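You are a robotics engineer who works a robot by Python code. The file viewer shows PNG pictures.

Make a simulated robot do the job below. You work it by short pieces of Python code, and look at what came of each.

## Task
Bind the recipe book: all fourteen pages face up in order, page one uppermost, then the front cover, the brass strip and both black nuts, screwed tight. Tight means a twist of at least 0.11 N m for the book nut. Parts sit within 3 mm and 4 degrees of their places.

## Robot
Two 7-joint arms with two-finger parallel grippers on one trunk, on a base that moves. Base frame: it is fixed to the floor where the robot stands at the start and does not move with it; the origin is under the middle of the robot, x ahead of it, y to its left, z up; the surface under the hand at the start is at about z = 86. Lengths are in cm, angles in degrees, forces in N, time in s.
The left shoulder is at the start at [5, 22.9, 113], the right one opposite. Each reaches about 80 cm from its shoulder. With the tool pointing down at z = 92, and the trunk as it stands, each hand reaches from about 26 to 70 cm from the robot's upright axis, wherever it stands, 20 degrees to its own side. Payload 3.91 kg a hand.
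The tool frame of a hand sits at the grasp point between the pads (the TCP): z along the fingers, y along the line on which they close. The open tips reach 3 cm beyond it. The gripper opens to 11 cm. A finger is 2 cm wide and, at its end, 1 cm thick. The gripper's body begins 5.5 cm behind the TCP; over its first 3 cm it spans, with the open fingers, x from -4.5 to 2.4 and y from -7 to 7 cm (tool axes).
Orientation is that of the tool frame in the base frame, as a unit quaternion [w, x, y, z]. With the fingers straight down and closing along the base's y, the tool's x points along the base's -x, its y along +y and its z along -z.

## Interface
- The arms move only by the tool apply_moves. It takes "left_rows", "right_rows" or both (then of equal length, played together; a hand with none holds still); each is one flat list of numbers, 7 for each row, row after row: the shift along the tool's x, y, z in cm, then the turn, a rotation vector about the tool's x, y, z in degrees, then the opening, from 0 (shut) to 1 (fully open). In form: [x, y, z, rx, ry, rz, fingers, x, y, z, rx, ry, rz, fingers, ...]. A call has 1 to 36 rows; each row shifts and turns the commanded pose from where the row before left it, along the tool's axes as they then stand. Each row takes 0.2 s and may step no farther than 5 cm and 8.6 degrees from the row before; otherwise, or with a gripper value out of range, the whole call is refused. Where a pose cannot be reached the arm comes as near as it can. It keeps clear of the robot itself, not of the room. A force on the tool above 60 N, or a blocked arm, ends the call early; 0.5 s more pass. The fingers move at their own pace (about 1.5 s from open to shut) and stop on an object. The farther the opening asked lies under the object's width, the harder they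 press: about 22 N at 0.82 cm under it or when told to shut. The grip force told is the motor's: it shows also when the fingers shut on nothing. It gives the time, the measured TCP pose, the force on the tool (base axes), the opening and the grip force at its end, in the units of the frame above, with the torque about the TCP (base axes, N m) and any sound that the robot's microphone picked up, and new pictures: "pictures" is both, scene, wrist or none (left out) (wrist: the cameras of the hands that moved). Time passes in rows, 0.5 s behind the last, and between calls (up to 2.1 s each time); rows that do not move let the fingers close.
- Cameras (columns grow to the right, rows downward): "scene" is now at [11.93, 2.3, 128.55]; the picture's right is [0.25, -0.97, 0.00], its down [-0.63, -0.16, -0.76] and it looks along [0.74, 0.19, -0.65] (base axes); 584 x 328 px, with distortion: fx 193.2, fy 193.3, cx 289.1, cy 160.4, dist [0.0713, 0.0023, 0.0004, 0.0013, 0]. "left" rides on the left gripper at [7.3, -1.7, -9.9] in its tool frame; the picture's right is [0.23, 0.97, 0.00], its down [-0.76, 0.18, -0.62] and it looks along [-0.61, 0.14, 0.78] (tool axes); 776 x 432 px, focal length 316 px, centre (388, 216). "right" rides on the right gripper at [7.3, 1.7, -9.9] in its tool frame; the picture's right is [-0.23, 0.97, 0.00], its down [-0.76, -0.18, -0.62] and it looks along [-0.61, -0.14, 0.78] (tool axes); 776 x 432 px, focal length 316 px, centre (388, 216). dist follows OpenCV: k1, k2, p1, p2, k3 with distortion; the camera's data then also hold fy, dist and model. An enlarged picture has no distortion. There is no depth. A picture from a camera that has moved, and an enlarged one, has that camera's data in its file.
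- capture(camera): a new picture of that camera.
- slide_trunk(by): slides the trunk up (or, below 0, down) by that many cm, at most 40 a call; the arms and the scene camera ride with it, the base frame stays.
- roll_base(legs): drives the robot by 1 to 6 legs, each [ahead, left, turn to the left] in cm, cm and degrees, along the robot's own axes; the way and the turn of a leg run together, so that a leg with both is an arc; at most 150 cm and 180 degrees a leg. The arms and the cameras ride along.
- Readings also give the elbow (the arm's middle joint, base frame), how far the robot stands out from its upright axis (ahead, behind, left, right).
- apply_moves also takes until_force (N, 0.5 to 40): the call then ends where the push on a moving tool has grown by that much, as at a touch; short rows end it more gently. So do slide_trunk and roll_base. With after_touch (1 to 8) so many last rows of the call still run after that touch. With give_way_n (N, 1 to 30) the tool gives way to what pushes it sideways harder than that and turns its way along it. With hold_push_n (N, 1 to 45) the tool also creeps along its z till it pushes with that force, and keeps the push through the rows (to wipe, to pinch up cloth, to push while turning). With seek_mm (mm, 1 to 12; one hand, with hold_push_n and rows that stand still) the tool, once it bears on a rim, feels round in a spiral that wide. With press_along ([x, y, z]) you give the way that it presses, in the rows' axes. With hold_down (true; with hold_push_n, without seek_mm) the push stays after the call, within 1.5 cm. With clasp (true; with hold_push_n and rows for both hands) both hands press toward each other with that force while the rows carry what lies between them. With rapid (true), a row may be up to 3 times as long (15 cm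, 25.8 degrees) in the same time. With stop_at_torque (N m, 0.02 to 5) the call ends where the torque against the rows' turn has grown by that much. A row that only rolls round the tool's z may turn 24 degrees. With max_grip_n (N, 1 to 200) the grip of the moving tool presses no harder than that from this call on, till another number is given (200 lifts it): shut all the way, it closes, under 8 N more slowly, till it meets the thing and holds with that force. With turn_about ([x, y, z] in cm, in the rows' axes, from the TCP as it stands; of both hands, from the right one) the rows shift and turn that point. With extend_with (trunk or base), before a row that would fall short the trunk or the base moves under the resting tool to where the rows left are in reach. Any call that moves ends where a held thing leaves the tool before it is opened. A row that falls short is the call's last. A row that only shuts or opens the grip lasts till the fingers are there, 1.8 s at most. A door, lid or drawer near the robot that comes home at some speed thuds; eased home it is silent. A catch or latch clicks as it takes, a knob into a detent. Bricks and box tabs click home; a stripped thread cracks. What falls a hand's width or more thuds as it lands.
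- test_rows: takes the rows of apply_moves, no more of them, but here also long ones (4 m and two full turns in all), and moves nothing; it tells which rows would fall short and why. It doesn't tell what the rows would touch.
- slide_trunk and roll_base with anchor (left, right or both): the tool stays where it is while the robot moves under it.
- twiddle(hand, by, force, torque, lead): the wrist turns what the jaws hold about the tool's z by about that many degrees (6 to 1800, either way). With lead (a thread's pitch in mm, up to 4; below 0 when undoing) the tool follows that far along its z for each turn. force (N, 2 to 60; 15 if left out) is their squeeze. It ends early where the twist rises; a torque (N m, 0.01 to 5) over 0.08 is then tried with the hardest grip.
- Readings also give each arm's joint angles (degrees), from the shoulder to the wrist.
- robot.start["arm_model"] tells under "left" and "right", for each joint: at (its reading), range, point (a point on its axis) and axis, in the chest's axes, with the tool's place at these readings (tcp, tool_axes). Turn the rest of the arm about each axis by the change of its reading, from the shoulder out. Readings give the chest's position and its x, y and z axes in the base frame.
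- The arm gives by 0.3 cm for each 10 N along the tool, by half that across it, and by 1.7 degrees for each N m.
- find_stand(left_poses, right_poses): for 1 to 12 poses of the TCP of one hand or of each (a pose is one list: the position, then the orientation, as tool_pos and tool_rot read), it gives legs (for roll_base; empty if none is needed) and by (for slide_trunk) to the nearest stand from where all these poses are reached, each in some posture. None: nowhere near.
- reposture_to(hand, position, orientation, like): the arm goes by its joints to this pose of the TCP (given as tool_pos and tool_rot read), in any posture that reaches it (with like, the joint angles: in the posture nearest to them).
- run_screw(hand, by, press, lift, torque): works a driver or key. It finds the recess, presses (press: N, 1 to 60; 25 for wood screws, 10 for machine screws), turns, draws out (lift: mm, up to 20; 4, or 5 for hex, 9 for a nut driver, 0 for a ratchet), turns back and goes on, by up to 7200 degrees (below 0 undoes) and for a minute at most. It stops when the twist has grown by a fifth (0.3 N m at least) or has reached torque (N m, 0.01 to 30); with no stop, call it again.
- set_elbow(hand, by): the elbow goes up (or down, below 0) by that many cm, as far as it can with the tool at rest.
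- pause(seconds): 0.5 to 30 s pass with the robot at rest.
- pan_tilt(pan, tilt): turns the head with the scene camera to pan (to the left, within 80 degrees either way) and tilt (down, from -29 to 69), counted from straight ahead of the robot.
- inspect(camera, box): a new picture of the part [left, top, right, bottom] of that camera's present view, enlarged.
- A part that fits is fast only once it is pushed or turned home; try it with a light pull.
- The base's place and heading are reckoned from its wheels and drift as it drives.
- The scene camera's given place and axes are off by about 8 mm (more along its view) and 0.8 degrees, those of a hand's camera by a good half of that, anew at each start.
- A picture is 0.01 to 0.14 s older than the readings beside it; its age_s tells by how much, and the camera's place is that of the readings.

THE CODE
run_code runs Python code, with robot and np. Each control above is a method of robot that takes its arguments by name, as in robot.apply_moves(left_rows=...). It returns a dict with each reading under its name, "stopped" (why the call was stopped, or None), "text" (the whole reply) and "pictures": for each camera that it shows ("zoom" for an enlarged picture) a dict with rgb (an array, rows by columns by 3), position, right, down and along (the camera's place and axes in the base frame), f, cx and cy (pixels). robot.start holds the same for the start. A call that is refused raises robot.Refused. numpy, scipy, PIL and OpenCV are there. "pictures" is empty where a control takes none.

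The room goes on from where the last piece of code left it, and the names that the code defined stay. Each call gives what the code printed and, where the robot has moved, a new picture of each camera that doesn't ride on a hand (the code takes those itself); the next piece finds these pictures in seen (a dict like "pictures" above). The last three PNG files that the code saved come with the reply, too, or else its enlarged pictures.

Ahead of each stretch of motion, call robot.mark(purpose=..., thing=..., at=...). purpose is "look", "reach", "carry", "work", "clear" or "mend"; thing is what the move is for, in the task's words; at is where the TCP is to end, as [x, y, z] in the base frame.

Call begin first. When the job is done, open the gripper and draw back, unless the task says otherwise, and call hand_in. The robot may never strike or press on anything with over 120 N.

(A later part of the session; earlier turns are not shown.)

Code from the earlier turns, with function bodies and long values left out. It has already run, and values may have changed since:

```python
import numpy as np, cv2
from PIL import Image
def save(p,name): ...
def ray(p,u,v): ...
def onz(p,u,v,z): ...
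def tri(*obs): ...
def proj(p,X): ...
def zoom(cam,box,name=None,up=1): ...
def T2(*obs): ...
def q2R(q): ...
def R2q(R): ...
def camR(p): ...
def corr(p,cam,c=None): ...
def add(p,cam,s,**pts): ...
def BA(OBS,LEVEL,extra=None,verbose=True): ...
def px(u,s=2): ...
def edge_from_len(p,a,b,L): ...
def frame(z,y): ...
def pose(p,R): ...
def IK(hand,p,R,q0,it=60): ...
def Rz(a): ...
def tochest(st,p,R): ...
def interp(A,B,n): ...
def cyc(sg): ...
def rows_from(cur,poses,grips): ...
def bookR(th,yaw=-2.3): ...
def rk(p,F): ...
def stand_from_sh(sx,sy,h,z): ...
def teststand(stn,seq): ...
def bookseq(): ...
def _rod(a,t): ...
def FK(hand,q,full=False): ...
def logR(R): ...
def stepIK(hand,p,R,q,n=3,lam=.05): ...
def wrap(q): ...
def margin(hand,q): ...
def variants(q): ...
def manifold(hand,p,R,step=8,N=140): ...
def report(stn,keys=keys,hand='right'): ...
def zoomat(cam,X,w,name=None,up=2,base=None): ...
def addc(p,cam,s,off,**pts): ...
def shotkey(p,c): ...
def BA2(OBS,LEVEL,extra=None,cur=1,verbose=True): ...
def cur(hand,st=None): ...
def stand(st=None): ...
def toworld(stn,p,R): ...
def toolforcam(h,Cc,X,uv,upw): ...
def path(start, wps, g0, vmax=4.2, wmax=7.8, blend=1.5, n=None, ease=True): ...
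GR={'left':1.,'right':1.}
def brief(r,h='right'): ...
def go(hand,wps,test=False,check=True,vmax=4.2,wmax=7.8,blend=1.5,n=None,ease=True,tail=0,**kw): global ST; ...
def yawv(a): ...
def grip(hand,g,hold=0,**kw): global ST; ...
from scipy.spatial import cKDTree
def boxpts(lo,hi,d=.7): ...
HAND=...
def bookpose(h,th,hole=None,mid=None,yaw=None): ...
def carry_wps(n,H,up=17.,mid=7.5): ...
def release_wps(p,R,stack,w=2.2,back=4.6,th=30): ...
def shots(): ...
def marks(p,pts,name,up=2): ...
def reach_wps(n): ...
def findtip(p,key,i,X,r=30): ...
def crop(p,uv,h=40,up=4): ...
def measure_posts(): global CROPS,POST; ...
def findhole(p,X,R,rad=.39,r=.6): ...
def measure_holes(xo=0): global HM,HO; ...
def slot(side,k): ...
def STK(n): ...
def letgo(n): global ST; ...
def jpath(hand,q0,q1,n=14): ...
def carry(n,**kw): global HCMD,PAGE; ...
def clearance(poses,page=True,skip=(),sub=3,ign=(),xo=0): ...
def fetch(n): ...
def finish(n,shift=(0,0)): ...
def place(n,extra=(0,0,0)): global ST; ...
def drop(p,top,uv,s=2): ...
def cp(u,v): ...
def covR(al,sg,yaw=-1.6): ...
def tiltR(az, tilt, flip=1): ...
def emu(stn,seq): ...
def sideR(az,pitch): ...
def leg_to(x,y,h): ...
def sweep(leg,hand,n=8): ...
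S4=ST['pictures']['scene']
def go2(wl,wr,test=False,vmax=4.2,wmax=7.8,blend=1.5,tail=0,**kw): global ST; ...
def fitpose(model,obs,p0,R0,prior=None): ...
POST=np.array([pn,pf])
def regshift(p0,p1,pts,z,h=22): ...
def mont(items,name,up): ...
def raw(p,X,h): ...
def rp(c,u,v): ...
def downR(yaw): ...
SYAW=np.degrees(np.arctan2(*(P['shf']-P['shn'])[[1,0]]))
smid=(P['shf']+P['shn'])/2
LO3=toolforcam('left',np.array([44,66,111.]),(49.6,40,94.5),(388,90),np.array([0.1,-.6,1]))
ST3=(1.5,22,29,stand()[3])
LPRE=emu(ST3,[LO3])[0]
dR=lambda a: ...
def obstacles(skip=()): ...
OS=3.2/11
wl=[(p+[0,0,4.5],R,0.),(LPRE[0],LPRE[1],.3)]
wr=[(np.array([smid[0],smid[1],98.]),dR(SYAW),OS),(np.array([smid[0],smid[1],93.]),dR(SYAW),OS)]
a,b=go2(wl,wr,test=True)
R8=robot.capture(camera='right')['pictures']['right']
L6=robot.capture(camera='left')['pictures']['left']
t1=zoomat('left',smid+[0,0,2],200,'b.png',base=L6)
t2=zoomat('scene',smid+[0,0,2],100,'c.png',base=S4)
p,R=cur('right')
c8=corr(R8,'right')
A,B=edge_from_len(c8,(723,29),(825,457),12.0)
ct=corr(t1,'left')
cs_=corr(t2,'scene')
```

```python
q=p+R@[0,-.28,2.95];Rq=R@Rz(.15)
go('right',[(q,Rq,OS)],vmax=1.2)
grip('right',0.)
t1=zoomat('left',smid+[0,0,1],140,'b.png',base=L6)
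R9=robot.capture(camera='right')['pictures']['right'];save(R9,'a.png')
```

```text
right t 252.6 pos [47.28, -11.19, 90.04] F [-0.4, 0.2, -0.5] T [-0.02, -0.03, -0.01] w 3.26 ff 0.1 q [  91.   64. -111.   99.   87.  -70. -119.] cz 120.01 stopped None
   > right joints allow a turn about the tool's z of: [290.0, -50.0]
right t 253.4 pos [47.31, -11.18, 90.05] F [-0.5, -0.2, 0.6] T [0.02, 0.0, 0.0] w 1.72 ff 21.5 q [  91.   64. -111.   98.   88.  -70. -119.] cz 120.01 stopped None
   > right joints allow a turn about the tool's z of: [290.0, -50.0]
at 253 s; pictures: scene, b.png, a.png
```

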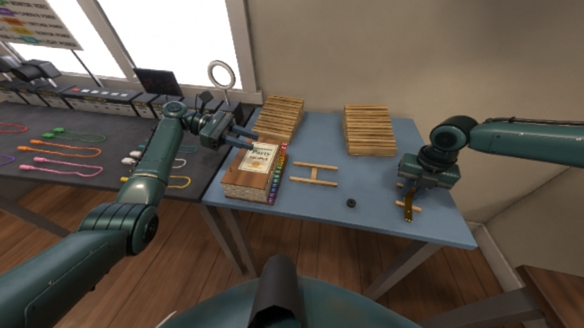

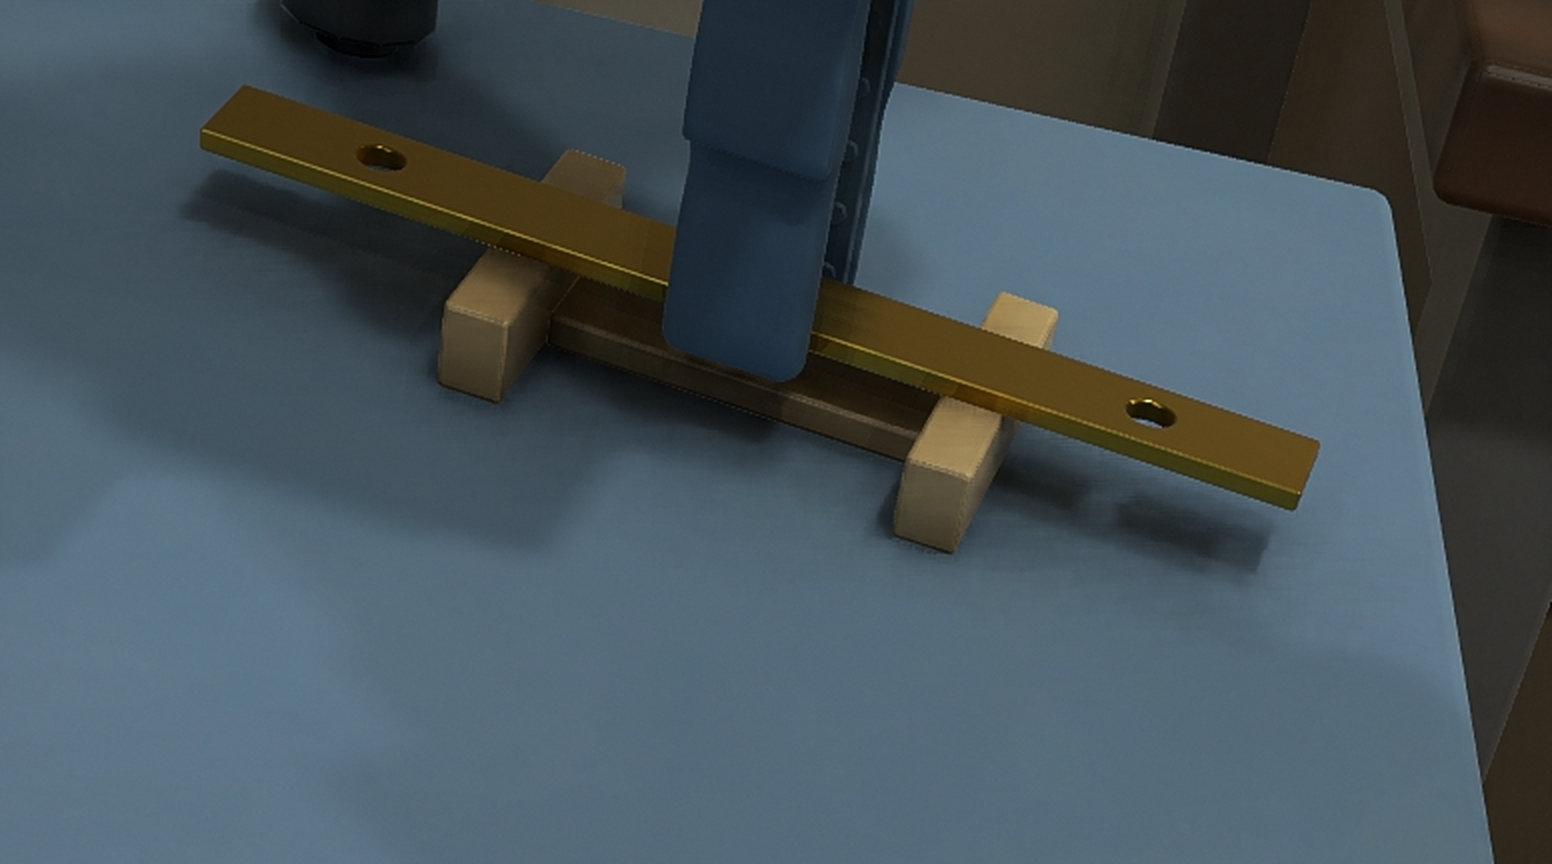

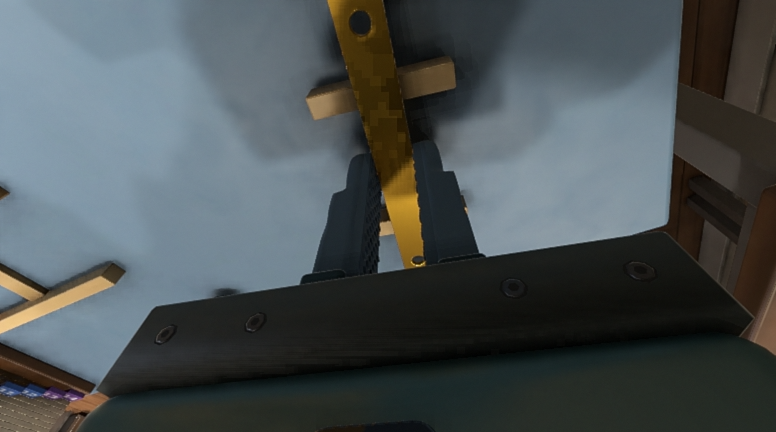

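```python
p,R=cur('right')
robot.mark(purpose='carry',thing='brass strip',at=[49.6,40,96.3])
go('right',[(p+[0,0,4],R,0.),(p+[-1,3,10.5],R,0.)])
leg=leg_to(*ST3[:3]);print(leg)
for h in ('right','left'): print(sweep(leg,h)[-1][0],clearance(sweep(leg,h),page=False))
ST=robot.roll_base(legs=[leg]);brief(ST);brief(ST,'left');print(stand())
S5=ST['pictures']['scene'];L7=robot.capture(camera='left')['pictures']['left']
s1=zoomat('left',(49.6,38,93),260,'a.png',base=L7)
s2=zoomat('scene',(49.6,36,92),110,'b.png',base=S5)
```

```text
right t 254.7 pos [46.35, -8.1, 100.65] F [-0.3, 0.4, -0.8] T [-0.02, 0.02, -0.01] w 1.7 ff 21.5 q [ 104.   63. -108.  105.   95.  -84. -114.] cz 119.63 stopped None
   > right joints allow a turn about the tool's z of: [280.0, -50.0]
[7.16097445518942, 4.889920919326048, 17.9]
[ 56.06  15.37 100.65] {}
[ 44.75  58.32 101.3 ] {}
right t 256.4 pos [55.85, 14.8, 100.59] F [0.8, 0.4, -1.2] T [0.01, 0.02, 0.0] w 1.7 ff 21.8 q [ 104.   64. -108.  105.   95.  -84. -114.] cz 119.65 stopped None
left t 256.4 pos [44.9, 57.87, 101.24] F [-0.4, -0.3, -0.3] T [0.0, 0.02, -0.01] w 3.36 ff 0.0 q [  50.   11.   -9.   53.   92. -105.   96.] cz 119.65 stopped None
(1.74, 21.75, 28.9, 119.65)
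at 256 s; pictures: scene, a.png, b.png
```

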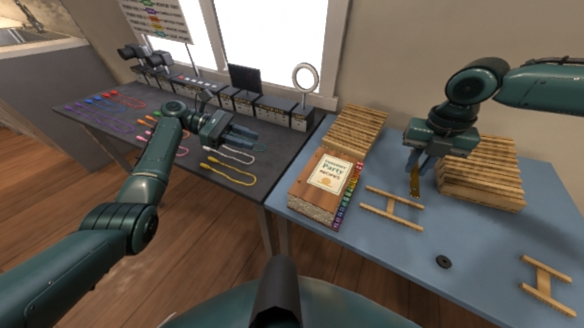

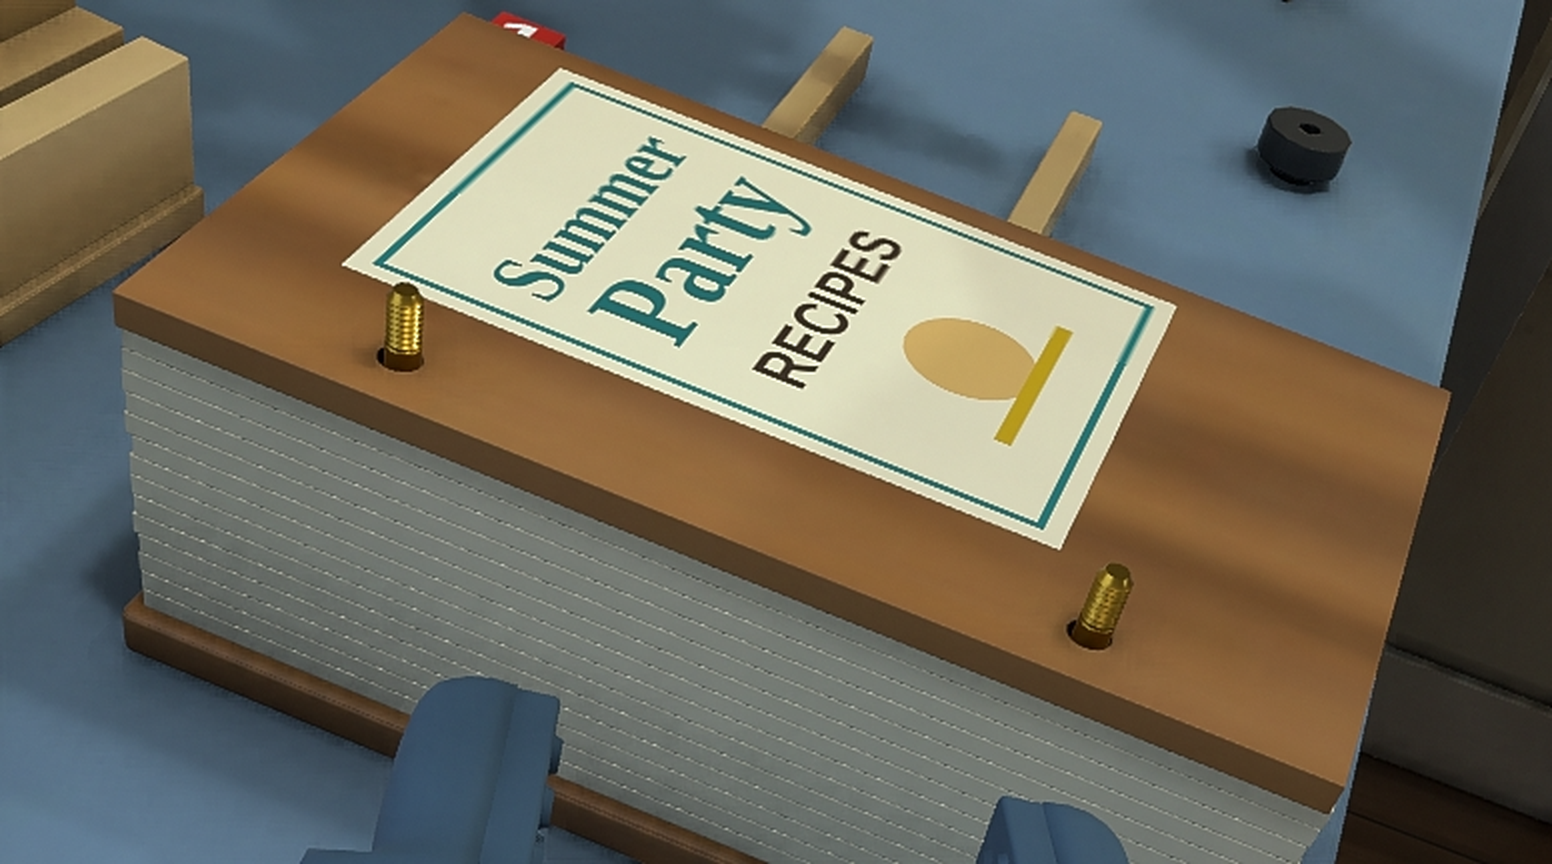

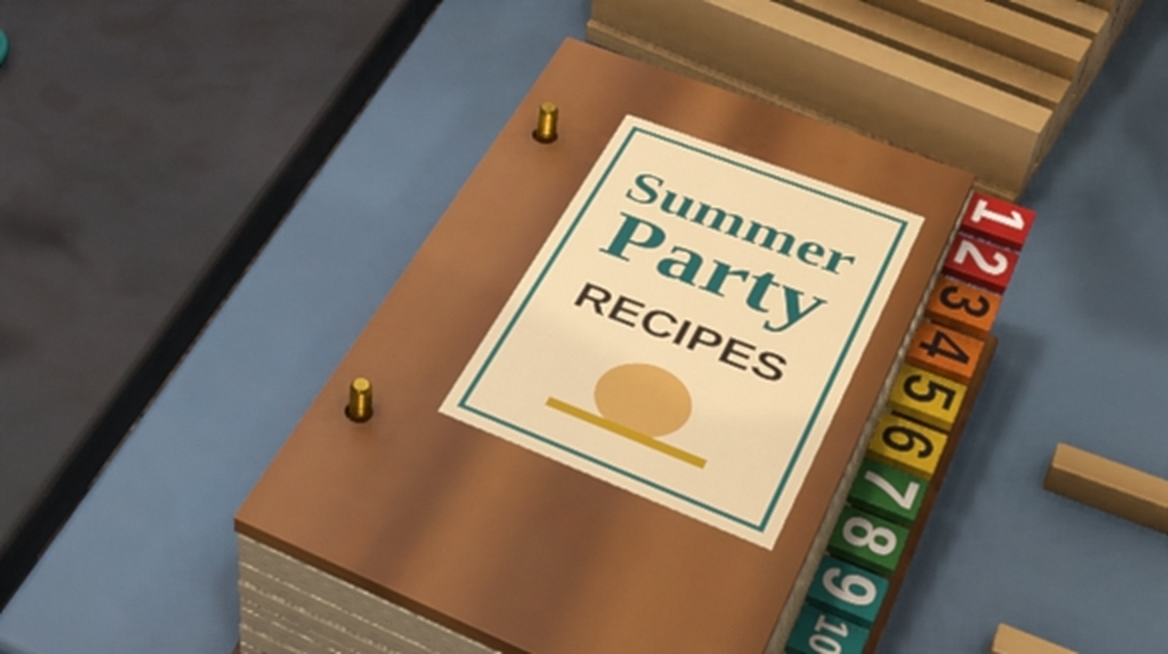

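```python
a,b=corr(s1,'left'),corr(s2,'scene')
pn,r1=T2((a,1118,570,2),(b,362,383,2));pf,r2=T2((a,405,288,2),(b,547,106,2));print(pn,r1,pf,r2,np.linalg.norm(pf-pn))
for n,A_,B_ in (('lab_nl',(1061,549),(438,411)),('lab_fl',(342,263),(627,115)),('lab_nr',(1176,305),(772,549)),('lab_fr',(561,68),(925,217))): print(n,*T2((a,*A_,2),(b,*B_,2)))
POST=np.array([pn,pf]);d=pf-pn;BY=np.degrees(np.arctan2(d[1],d[0]));print(BY)
print('n1',onz(a,px(1310),px(129),87.0),onz(corr(S5,'scene'),444,261,87.0))
Rh=dR(BY);ph=POST.mean(0)+[0,0,.25+1.0+2.9]-Rh@[-.1,0,0]
w=[(ph+[0,-1.5,2],Rh,0.),(ph,Rh,0.)]
go('right',w,tail=2)
s3=zoomat('left',POST.mean(0),200,'a.png',base=L7)
s4=zoomat('scene',POST.mean(0),98,'b.png',base=S5)
R10=robot.capture(camera='right')['pictures']['right'];s5=zoom('right',[230,0,550,290],'c.png',2)
```

```text
[43.53 40.12 94.11] [0.06, 0.06] [55.49 39.68 94.13] [0.09, 0.09] 11.974992201549956
lab_nl [44.45 38.34 92.96] [0.07, 0.07]
lab_fl [57.44 37.77 92.95] [0.1, 0.1]
lab_nr [44.1  29.34 92.91] [0.08, 0.08]
lab_fr [57.06 28.78 92.92] [0.08, 0.08]
-2.1286276921281524
n1 [42.24  4.39 87.  ] [42.01  4.82 87.  ]
right t 258.4 pos [49.84, 39.79, 98.13] F [-0.6, -1.0, -0.7] T [-0.01, 0.0, -0.07] w 1.7 ff 22.2 q [  96.   20. -104.   83.   97.  -79.  -89.] cz 119.66 stopped None
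   > right joints allow a turn about the tool's z of: [270.0, -80.0]
at 258 s; pictures: scene, a.png, b.png, c.png
```

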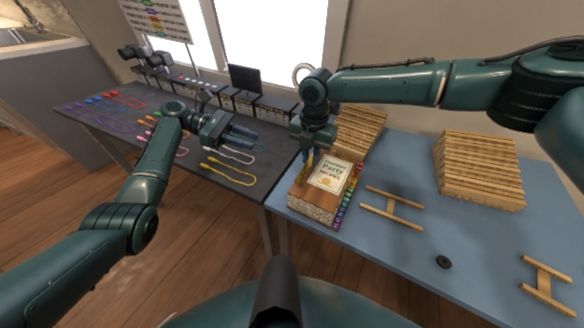

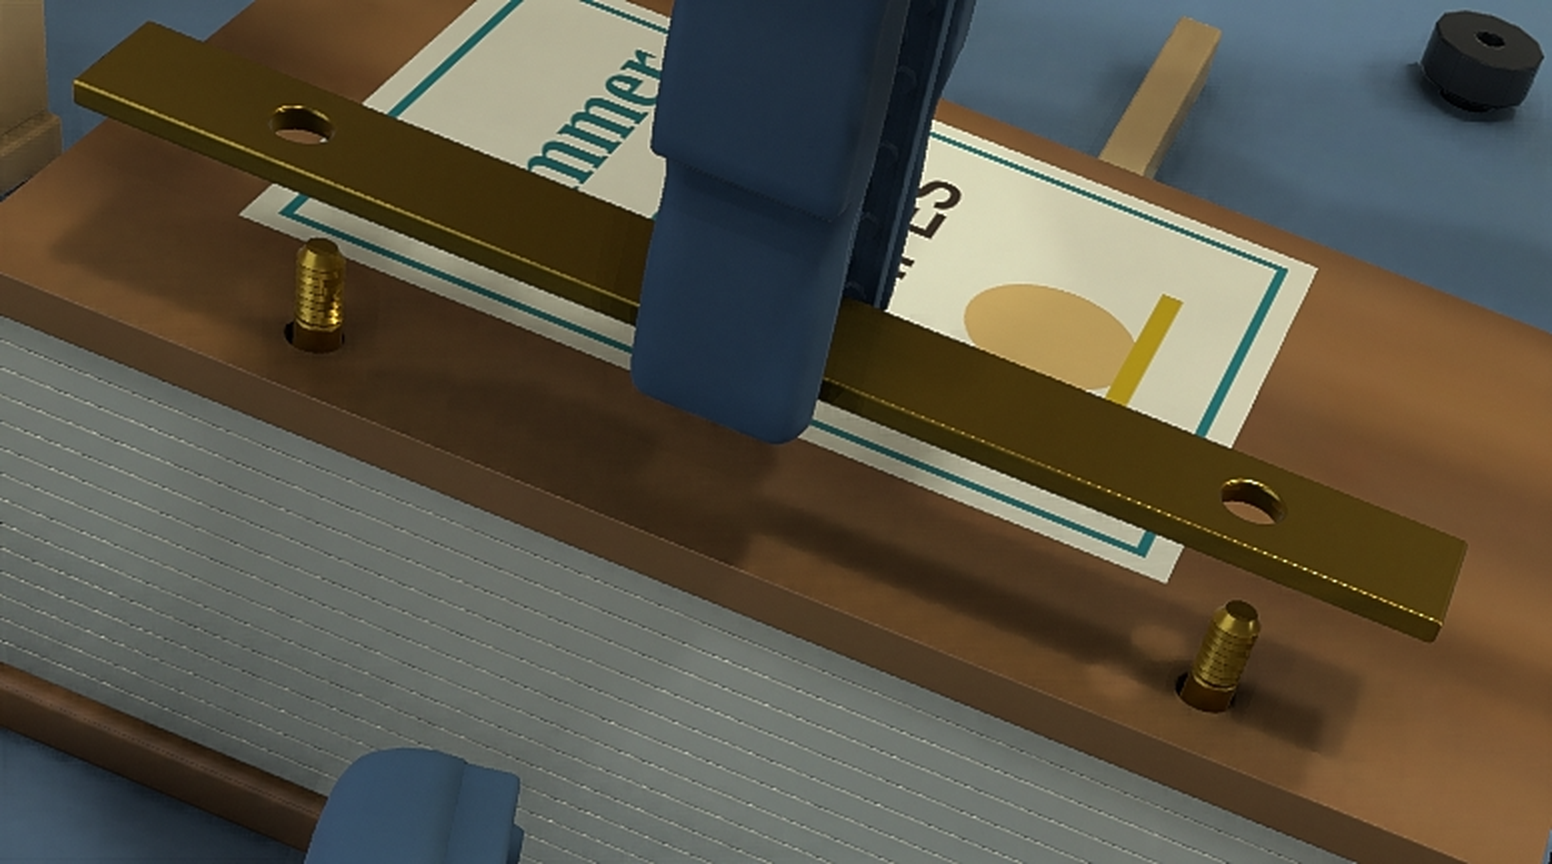

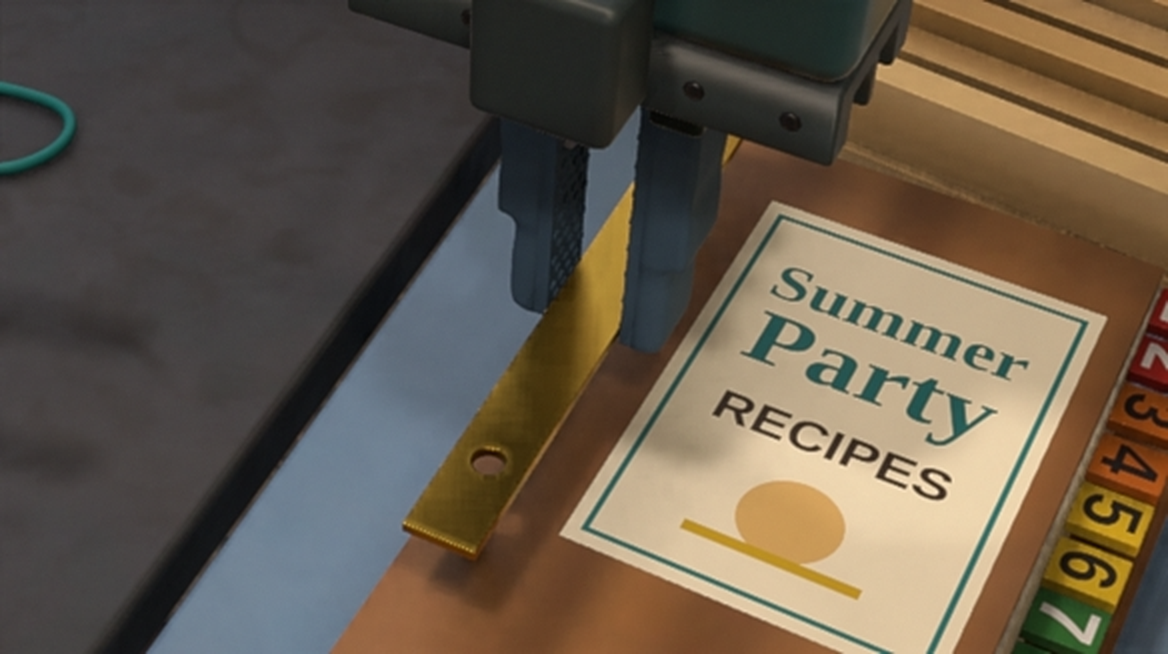

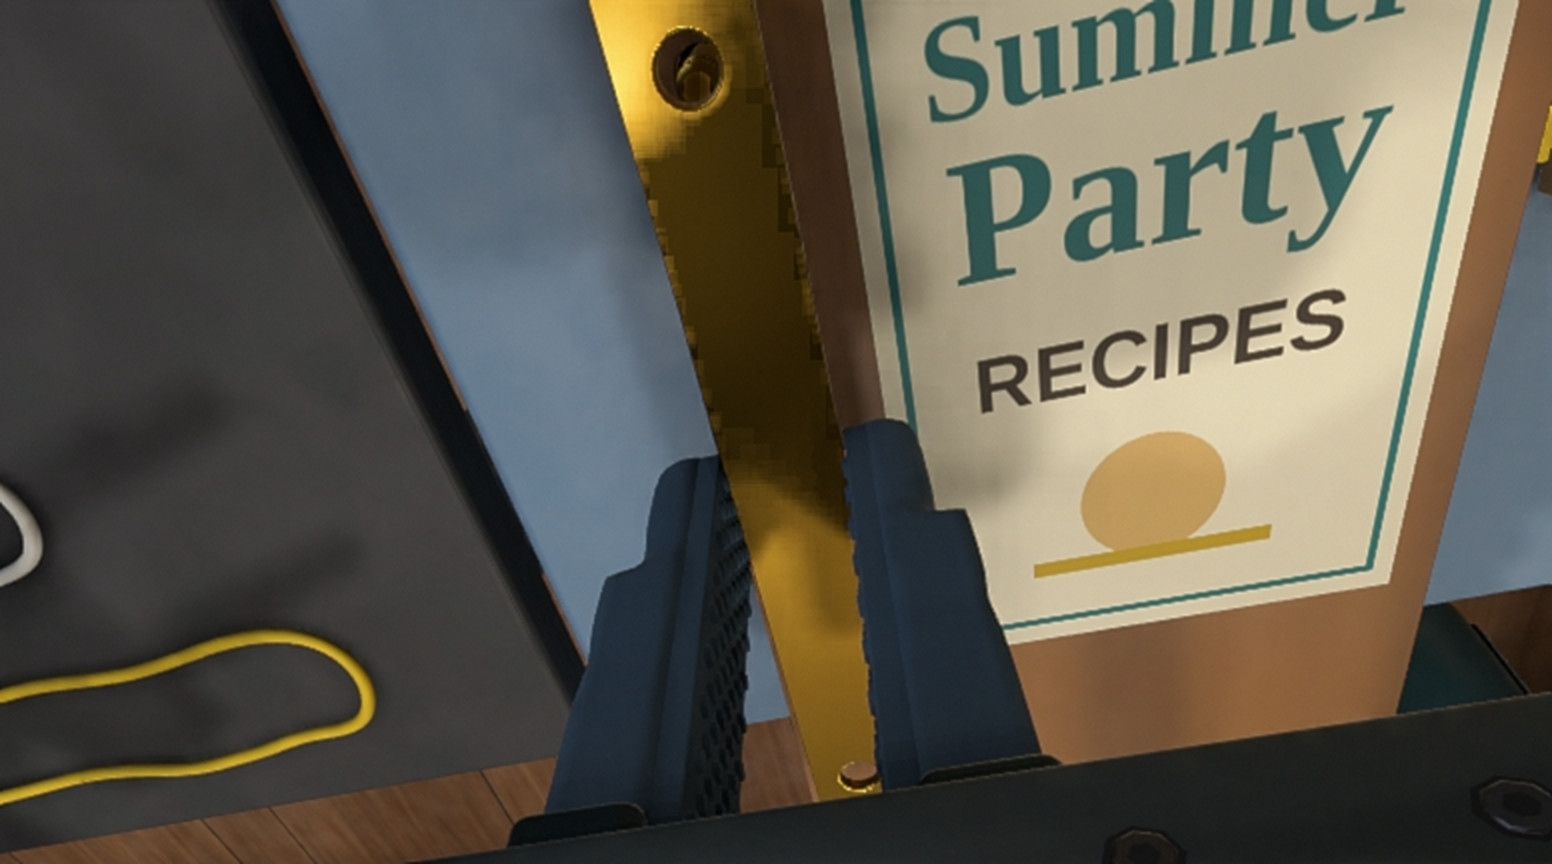

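```python
a1,b1,c1=corr(s3,'left'),corr(s4,'scene'),corr(s5,'right')
hf,r=T2((a1,303,123,2),(c1,688,70,2));tf,r2=T2((a1,321,246,2),(c1,699,80,2));print('far',hf,tf,tf-hf,r,r2)
hn,r=T2((a1,1253,501,2),(b1,490,463,2));tn,r2=T2((a1,1241,609,2),(b,362,383,2));print('near',hn,tn,tn-hn,r,r2)
print('scene drift',T2((a1,1168,582,2),(b1,559,535,2)),T2((a1,1168,582,2),(b,438,411,2)))
p,R=cur('right');print(R.T@(hf-p),R.T@(hn-p))
```

```text
far [55.77 39.71 95.62] [55.49 39.75 94.23] [-0.29  0.04 -1.39] [0.05, 0.05] [0.03, 0.03]
near [43.86 39.89 95.29] [43.53 40.12 94.11] [-0.33  0.23 -1.19] [0.07, 0.07] [0.06, 0.06]
scene drift (array([44.45, 38.34, 92.95]), [0.07, 0.07]) (array([44.45, 38.34, 92.95]), [0.07, 0.07])
[ 5.92 -0.11  2.54] [-5.99  0.09  2.81]
at 258 s; pictures: none, as the robot has not moved
```

```python
def ang(p,a,b,z,z2=None):
    A=onz(p,px(a[0]),px(a[1]),z);B=onz(p,px(b[0]),px(b[1]),z2 or z);d=A-B;return np.degrees(np.arctan2(d[1],d[0]))
print('tool yaw',np.degrees(np.arctan2(R[1,0],R[0,0])),'pitch',np.degrees(np.arcsin(R[2,0])))
print('strip holes',ang(c1,(688,70),(857,777),95.55,95.4),'strip edge',ang(c1,(589,2),(817,798),95.55,95.4),'label',ang(c1,(824,2),(884,415),93.05),ang(c1,(1520,2),(1389,583),93.05))
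print('left cam strip',ang(a1,(74,83),(1438,624),95.5),'cover edge',ang(a1,(2,273),(1440,862),92.95),'holes',ang(a1,(303,123),(1253,501),95.45),'tips',ang(a1,(321,246),(1241,609),94.12),'label',ang(a1,(239,216),(1168,582),92.95))
print(T2((a1,1253,501,2),(c1,857,777,2)))
```

```text
tool yaw -1.8330850024711887 pitch 0.23095692885663355
strip holes -2.1614739523646387 strip edge -2.0122176853248903 label -2.863129222645062 -2.6011353028634554
left cam strip -2.6948844902528584 cover edge -3.1225531140972302 holes -2.9535042362560926 tips -2.3413965578798455 label -2.2857117321459106
(array([43.91, 40.14, 95.51]), [0.02, 0.02])
at 258 s; pictures: none, as the robot has not moved
```

```python
p,R=cur('right');q=p+[-.31,.10,0];R1=Rz(-.55)@R
ps=[(q-[0,0,z],R1) for z in (.3,.65,.9,1.15,1.4,1.6,1.8,1.95,2.1)]
ST=robot.apply_moves(right_rows=rows_from((p,R),ps,0.),until_force=4);brief(ST)
s3=zoomat('left',POST.mean(0),200,'a.png',base=L7)
s5=zoom('right',[230,0,550,290],'c.png',1)
```

```text
right t 260.5 pos [49.49, 40.05, 96.2] F [1.0, -0.6, 2.0] T [-0.05, 0.16, 0.02] w 1.74 ff 22.3 q [  94.   20. -105.   82.   96.  -78.  -87.] cz 119.66 stopped None
   > right joints allow a turn about the tool's z of: [260.0, -80.0]
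at 261 s; pictures: scene, a.png, c.png
```

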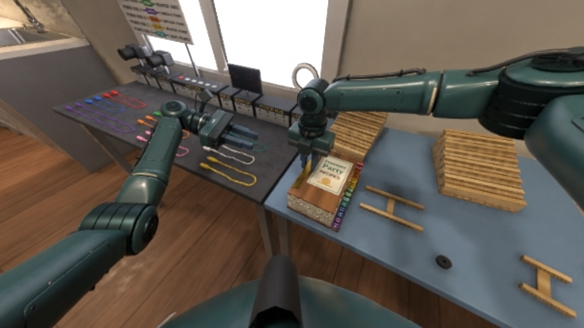

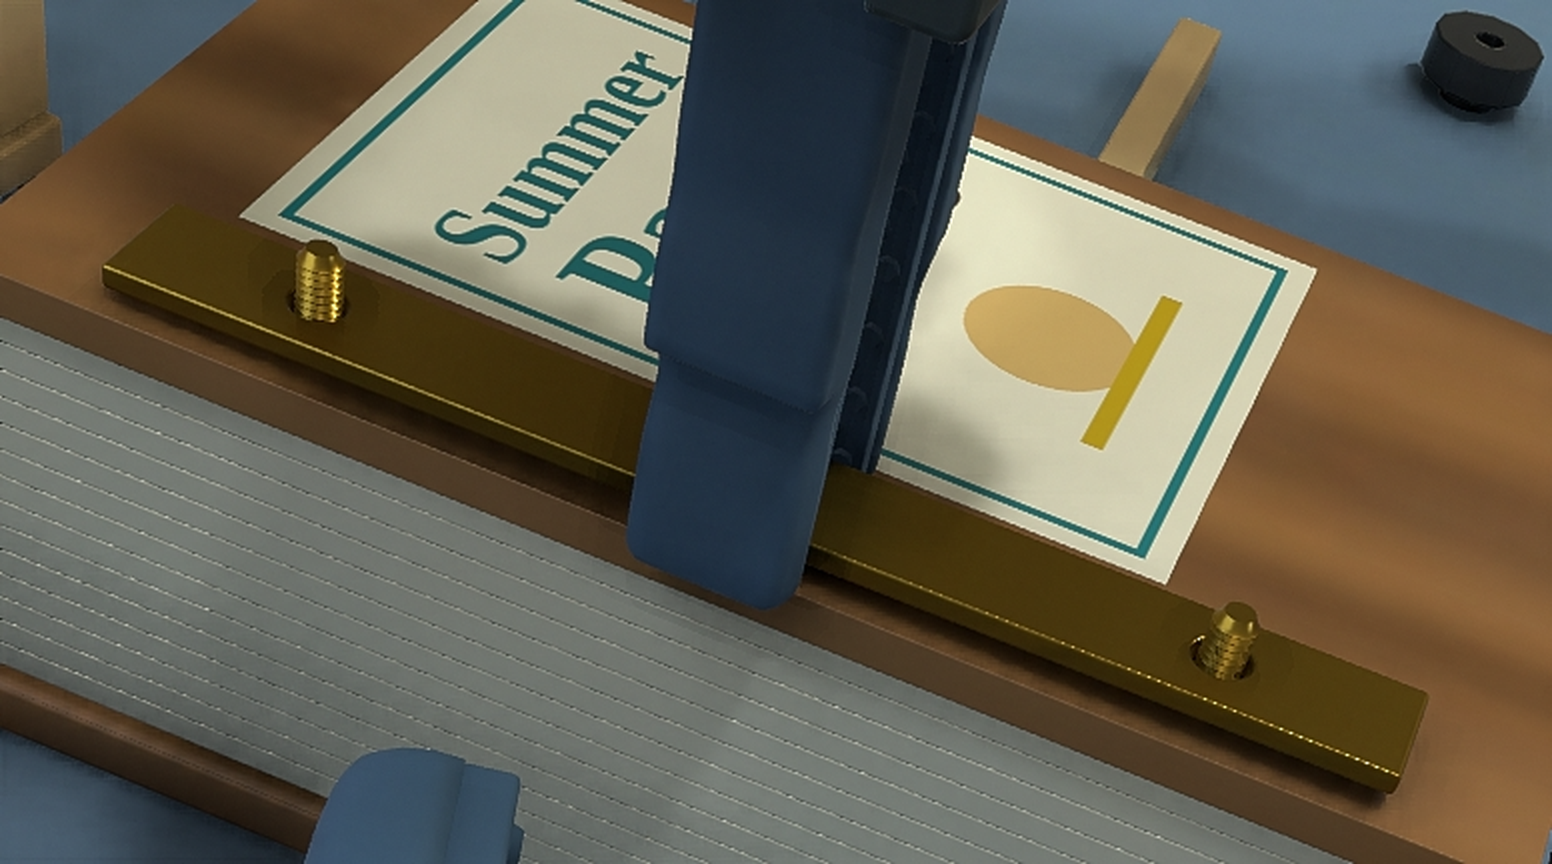

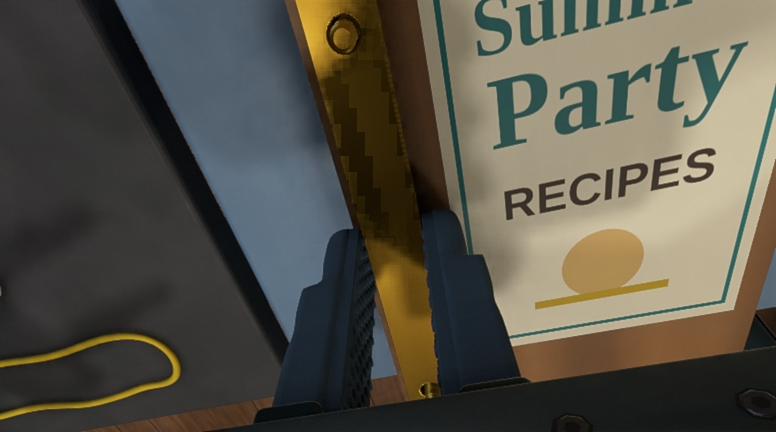

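```python
p,R=cur('right')
ST=robot.apply_moves(right_rows=rows_from((p,R),[(p+[-.05,-.04,0],R),(p+[-.08,-.06,-.05],R)],0.));brief(ST)
s3=zoomat('left',POST.mean(0),200,'a.png',base=L7)
```

```text
right t 261.1 pos [49.45, 40.02, 96.08] F [1.4, 0.7, 4.0] T [0.01, 0.05, 0.02] w 1.74 ff 21.7 q [  94.   20. -105.   83.   96.  -77.  -87.] cz 119.66 stopped None
   > right joints allow a turn about the tool's z of: [260.0, -80.0]
at 261 s; pictures: scene, a.png
```

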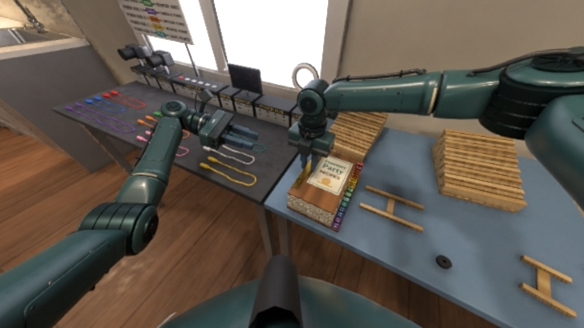

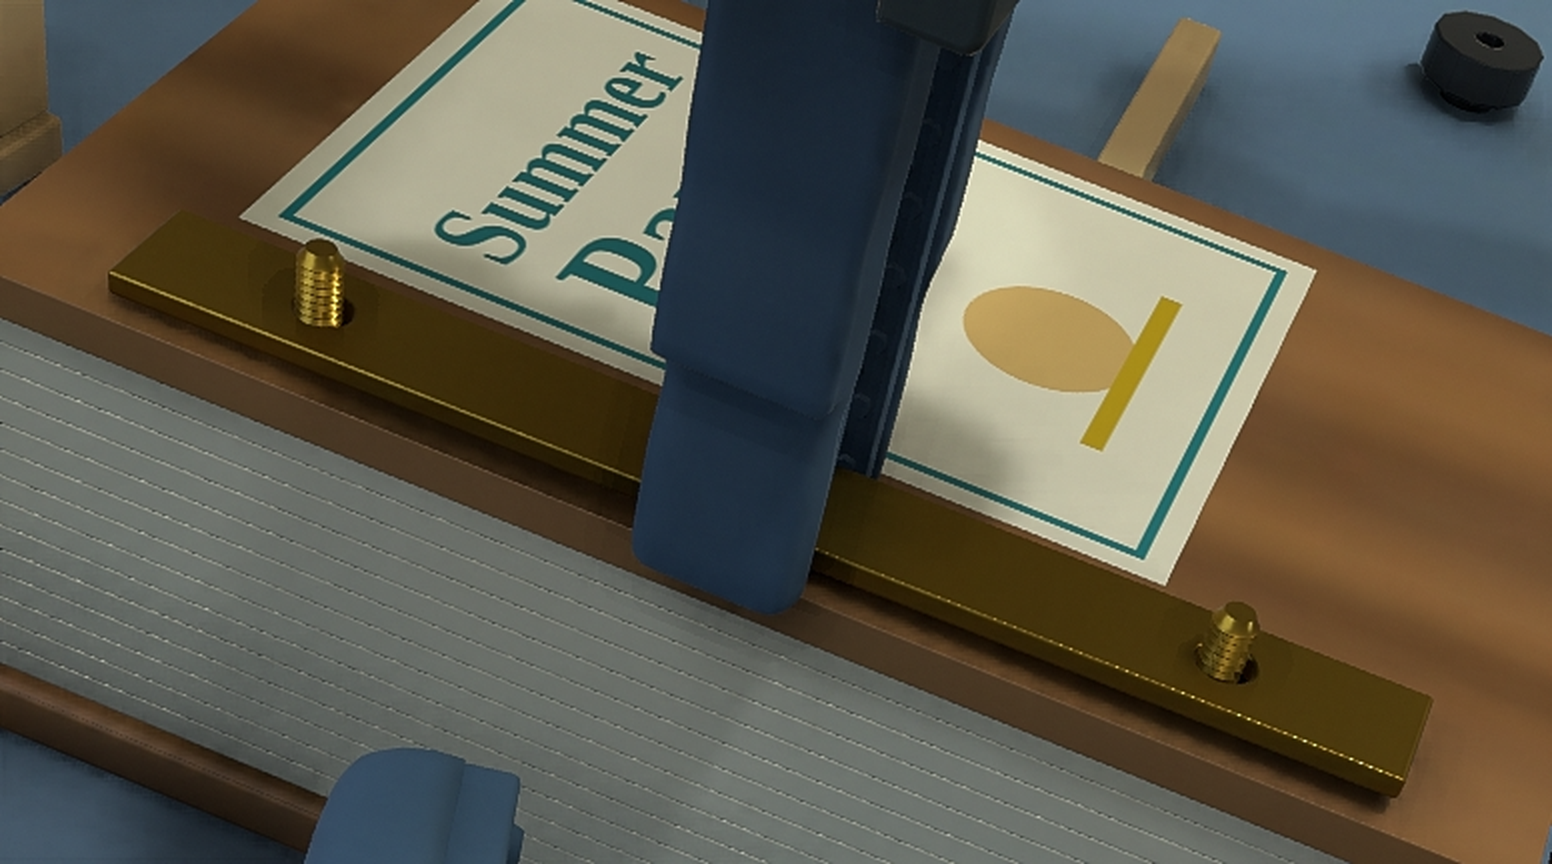

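```python
p,R=cur('right');ON=4.2/11
robot.mark(purpose='clear',thing='brass strip',at=list(map(float,p+[0,0,4])))
ST=robot.apply_moves(right_rows=rows_from((p,R),[(p+[0,0,.12],R),(p+[0,0,.12],R)],[3./11,3./11]));GR['right']=3./11;brief(ST)
s3=zoomat('left',POST.mean(0),200,'a.png',base=L7)
N1=np.array([42.12,4.6,87.17])
robot.mark(purpose='reach',thing='black nut',at=[42.12,4.6,89.4])
p,R=cur('right');RN1=dR(10)
w=[(p+[0,0,4.5],R,ON),(np.array([45,20,100.5]),dR(3),ON),(N1+[0,0,9],RN1,ON),(N1+[0,0,5.2],RN1,ON)]
ps=go('right',w,test=True);print(clearance([cur('right')]+ps,page=False))
go('right',w,tail=1)
s6=zoomat('left',POST.mean(0),200,'a.png',base=L7)
R11=robot.capture(camera='right')['pictures']['right'];s7=zoom('right',[280,60,500,200],'b.png',2)
s8=zoomat('left',N1+[0,0,1],128,'c.png',base=L7)
```

```text
right t 261.6 pos [49.21, 40.02, 96.16] F [-0.7, -0.8, 3.3] T [-0.08, 0.03, 0.0] w 3.06 ff 0.6 q [  94.   20. -105.   83.   96.  -78.  -87.] cz 119.66 stopped None
   > right joints allow a turn about the tool's z of: [260.0, -80.0]
12 every row is in reach
{('hand', 'stack'): (0.5, 0.3), ('hand', 'table'): (3.3, 12.0)}
right t 264.4 pos [42.06, 4.4, 92.34] F [-0.1, 0.0, 0.0] T [-0.02, -0.01, -0.01] w 4.25 ff 0.0 q [  95.   93. -116.  137.   74.  -76. -115.] cz 119.85 stopped None
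   > right joints allow a turn about the tool's z of: [280.0, -50.0]
at 265 s; pictures: scene, a.png, b.png, c.png
```

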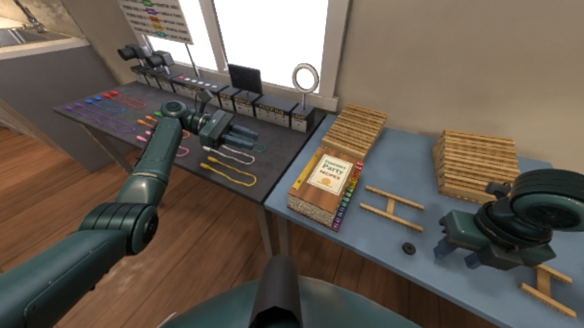

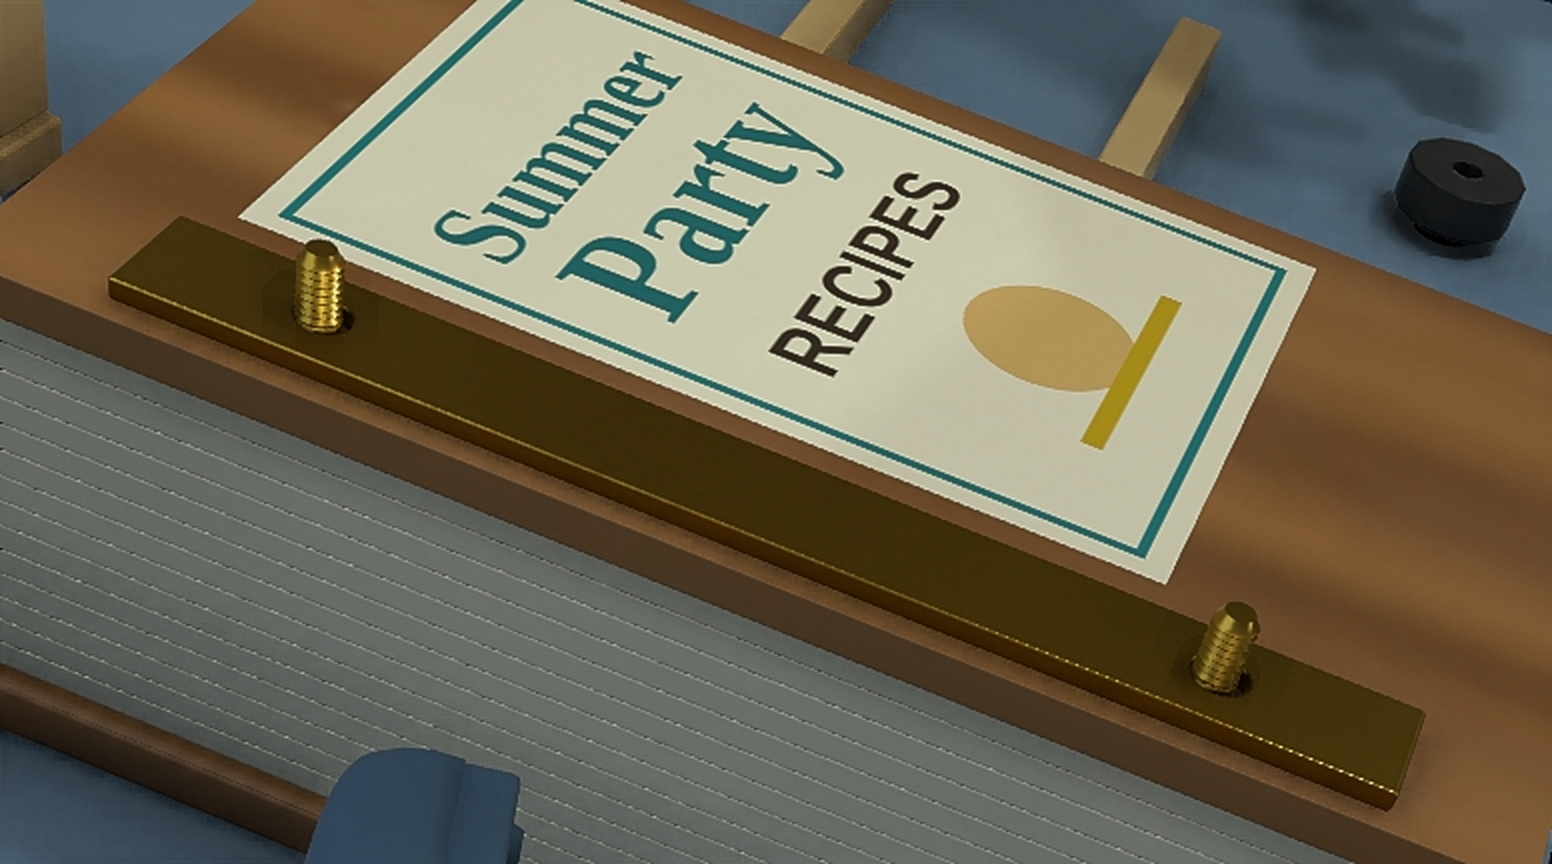

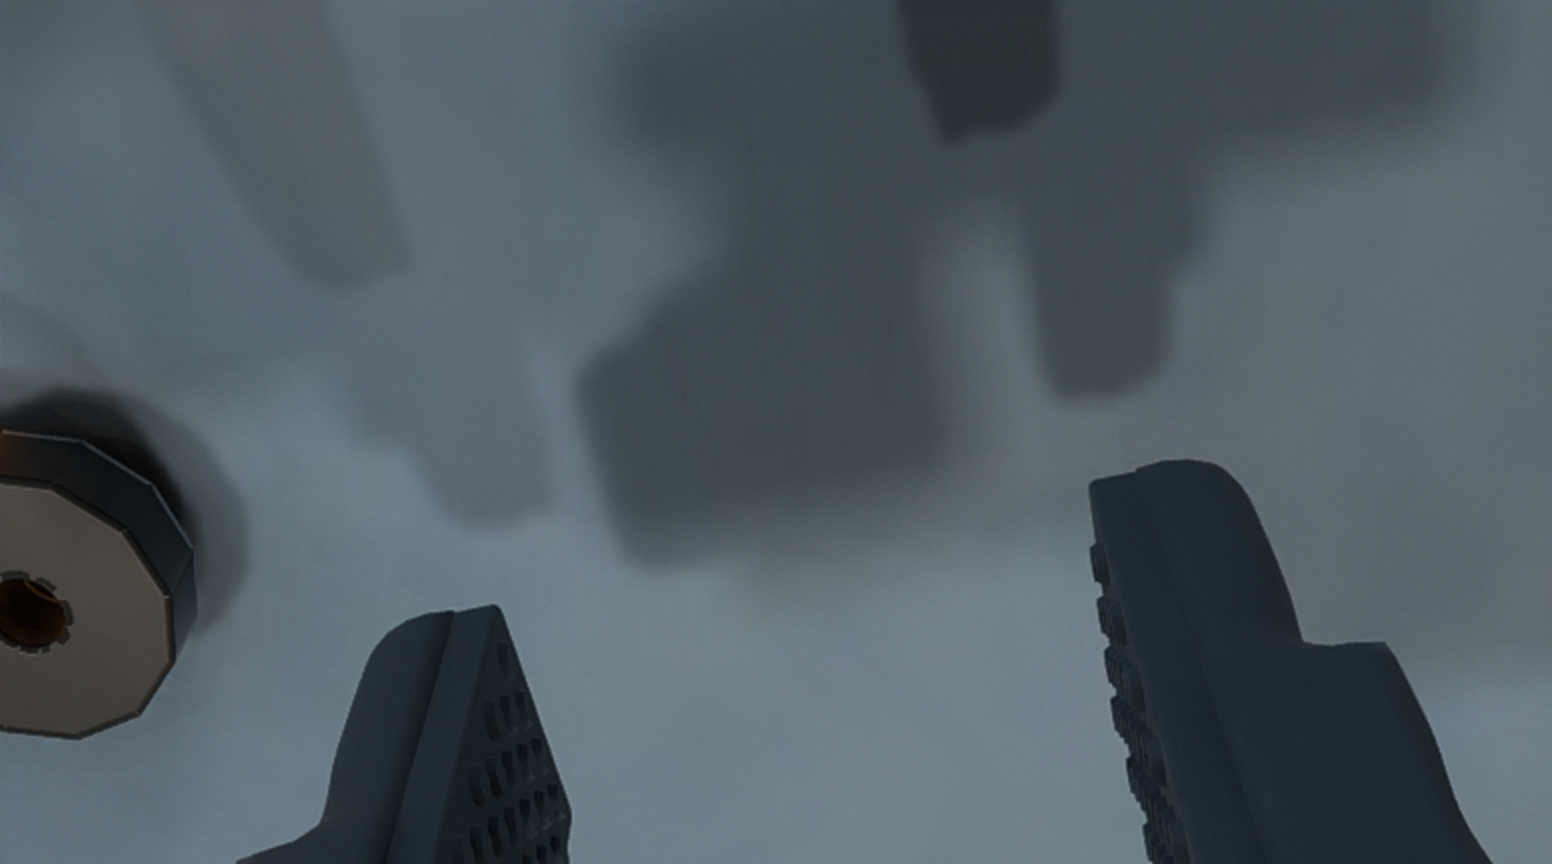

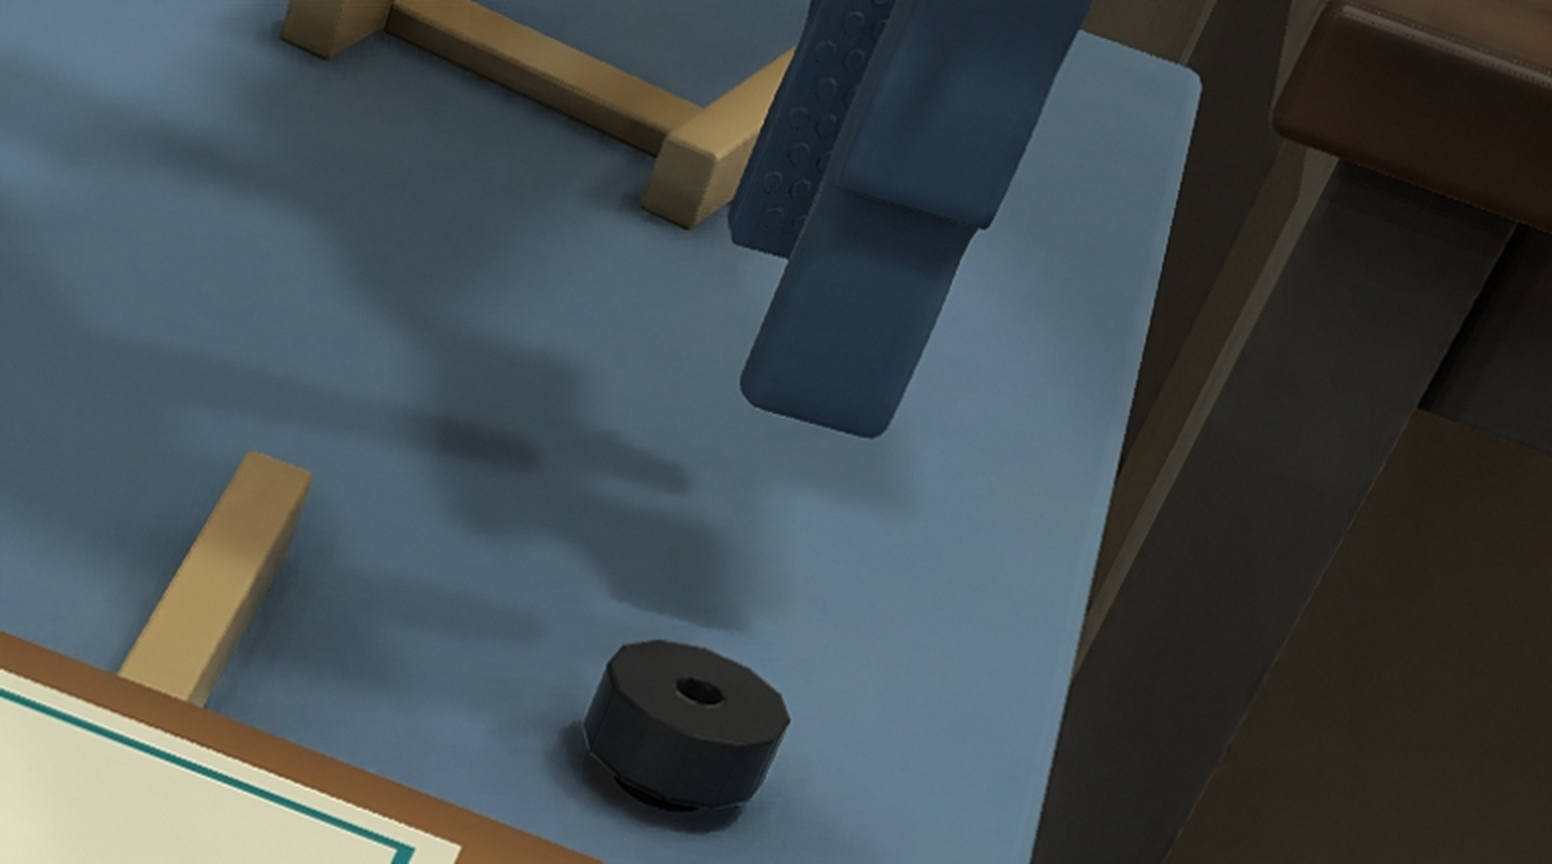

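```python
print(ST['text'])
save(s3,'a.png')
s9=zoom('right',[200,70,400,200],'b.png',2)
S6=robot.capture(camera='scene')['pictures']['scene'];s10=zoom('scene',[330,150,584,328],'c.png',2)
print(onz(corr(s8,'left'),px(700),px(690),87.1),onz(corr(s7,'right'),px(24),px(612),87.2))
```

```text
clock: 264.4
left_tool_pos: [44.9, 57.91, 101.26]
left_tool_rot: [0.359, 0.622, -0.495, 0.489]
left_wrist_force: [0.5, 0.7, 0.0]
left_ft_torque: [-0.01, 0.01, -0.02]
left_gripper_width: 3.36
left_finger_force: 0.1
left_joint angles: [50.3, 11.2, -9.2, 52.7, 91.8, -105.4, 96.4]
left_elbow: [13.97, 61.23, 102.04]
right_tool_pos: [42.06, 4.4, 92.34]
right_tool_rot: [0.0, 0.996, 0.088, 0.0]
right_wrist_force: [-0.1, 0.0, 0.0]
right_ft_torque: [-0.02, -0.01, -0.01]
right_gripper_width: 4.25
right_finger_force: 0.0
right_joint angles: [95.0, 92.6, -115.5, 136.6, 74.5, -76.3, -115.4]
right_elbow: [32.3, -22.99, 119.15]
right joints allow a turn about the tool's z of: [280.0, -50.0]
trunk travel left (down, up): [-41.7, 8.6]
robot x, y, heading: [1.76, 21.78, 28.9]
stands out: [64.2, 29.5, 34.0, 60.3]
chest position: [1.71, 21.74, 119.85]
chest axes: [[0.8769, 0.4806, 0.0], [-0.4806, 0.8769, 0.0], [0.0, 0.0, 1.0]]
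head pan, tilt: [-2.0, 44.0]
[41.84 11.1  87.1 ] [41.82 11.33 87.2 ]
at 265 s; pictures: a.png, b.png, c.png
```

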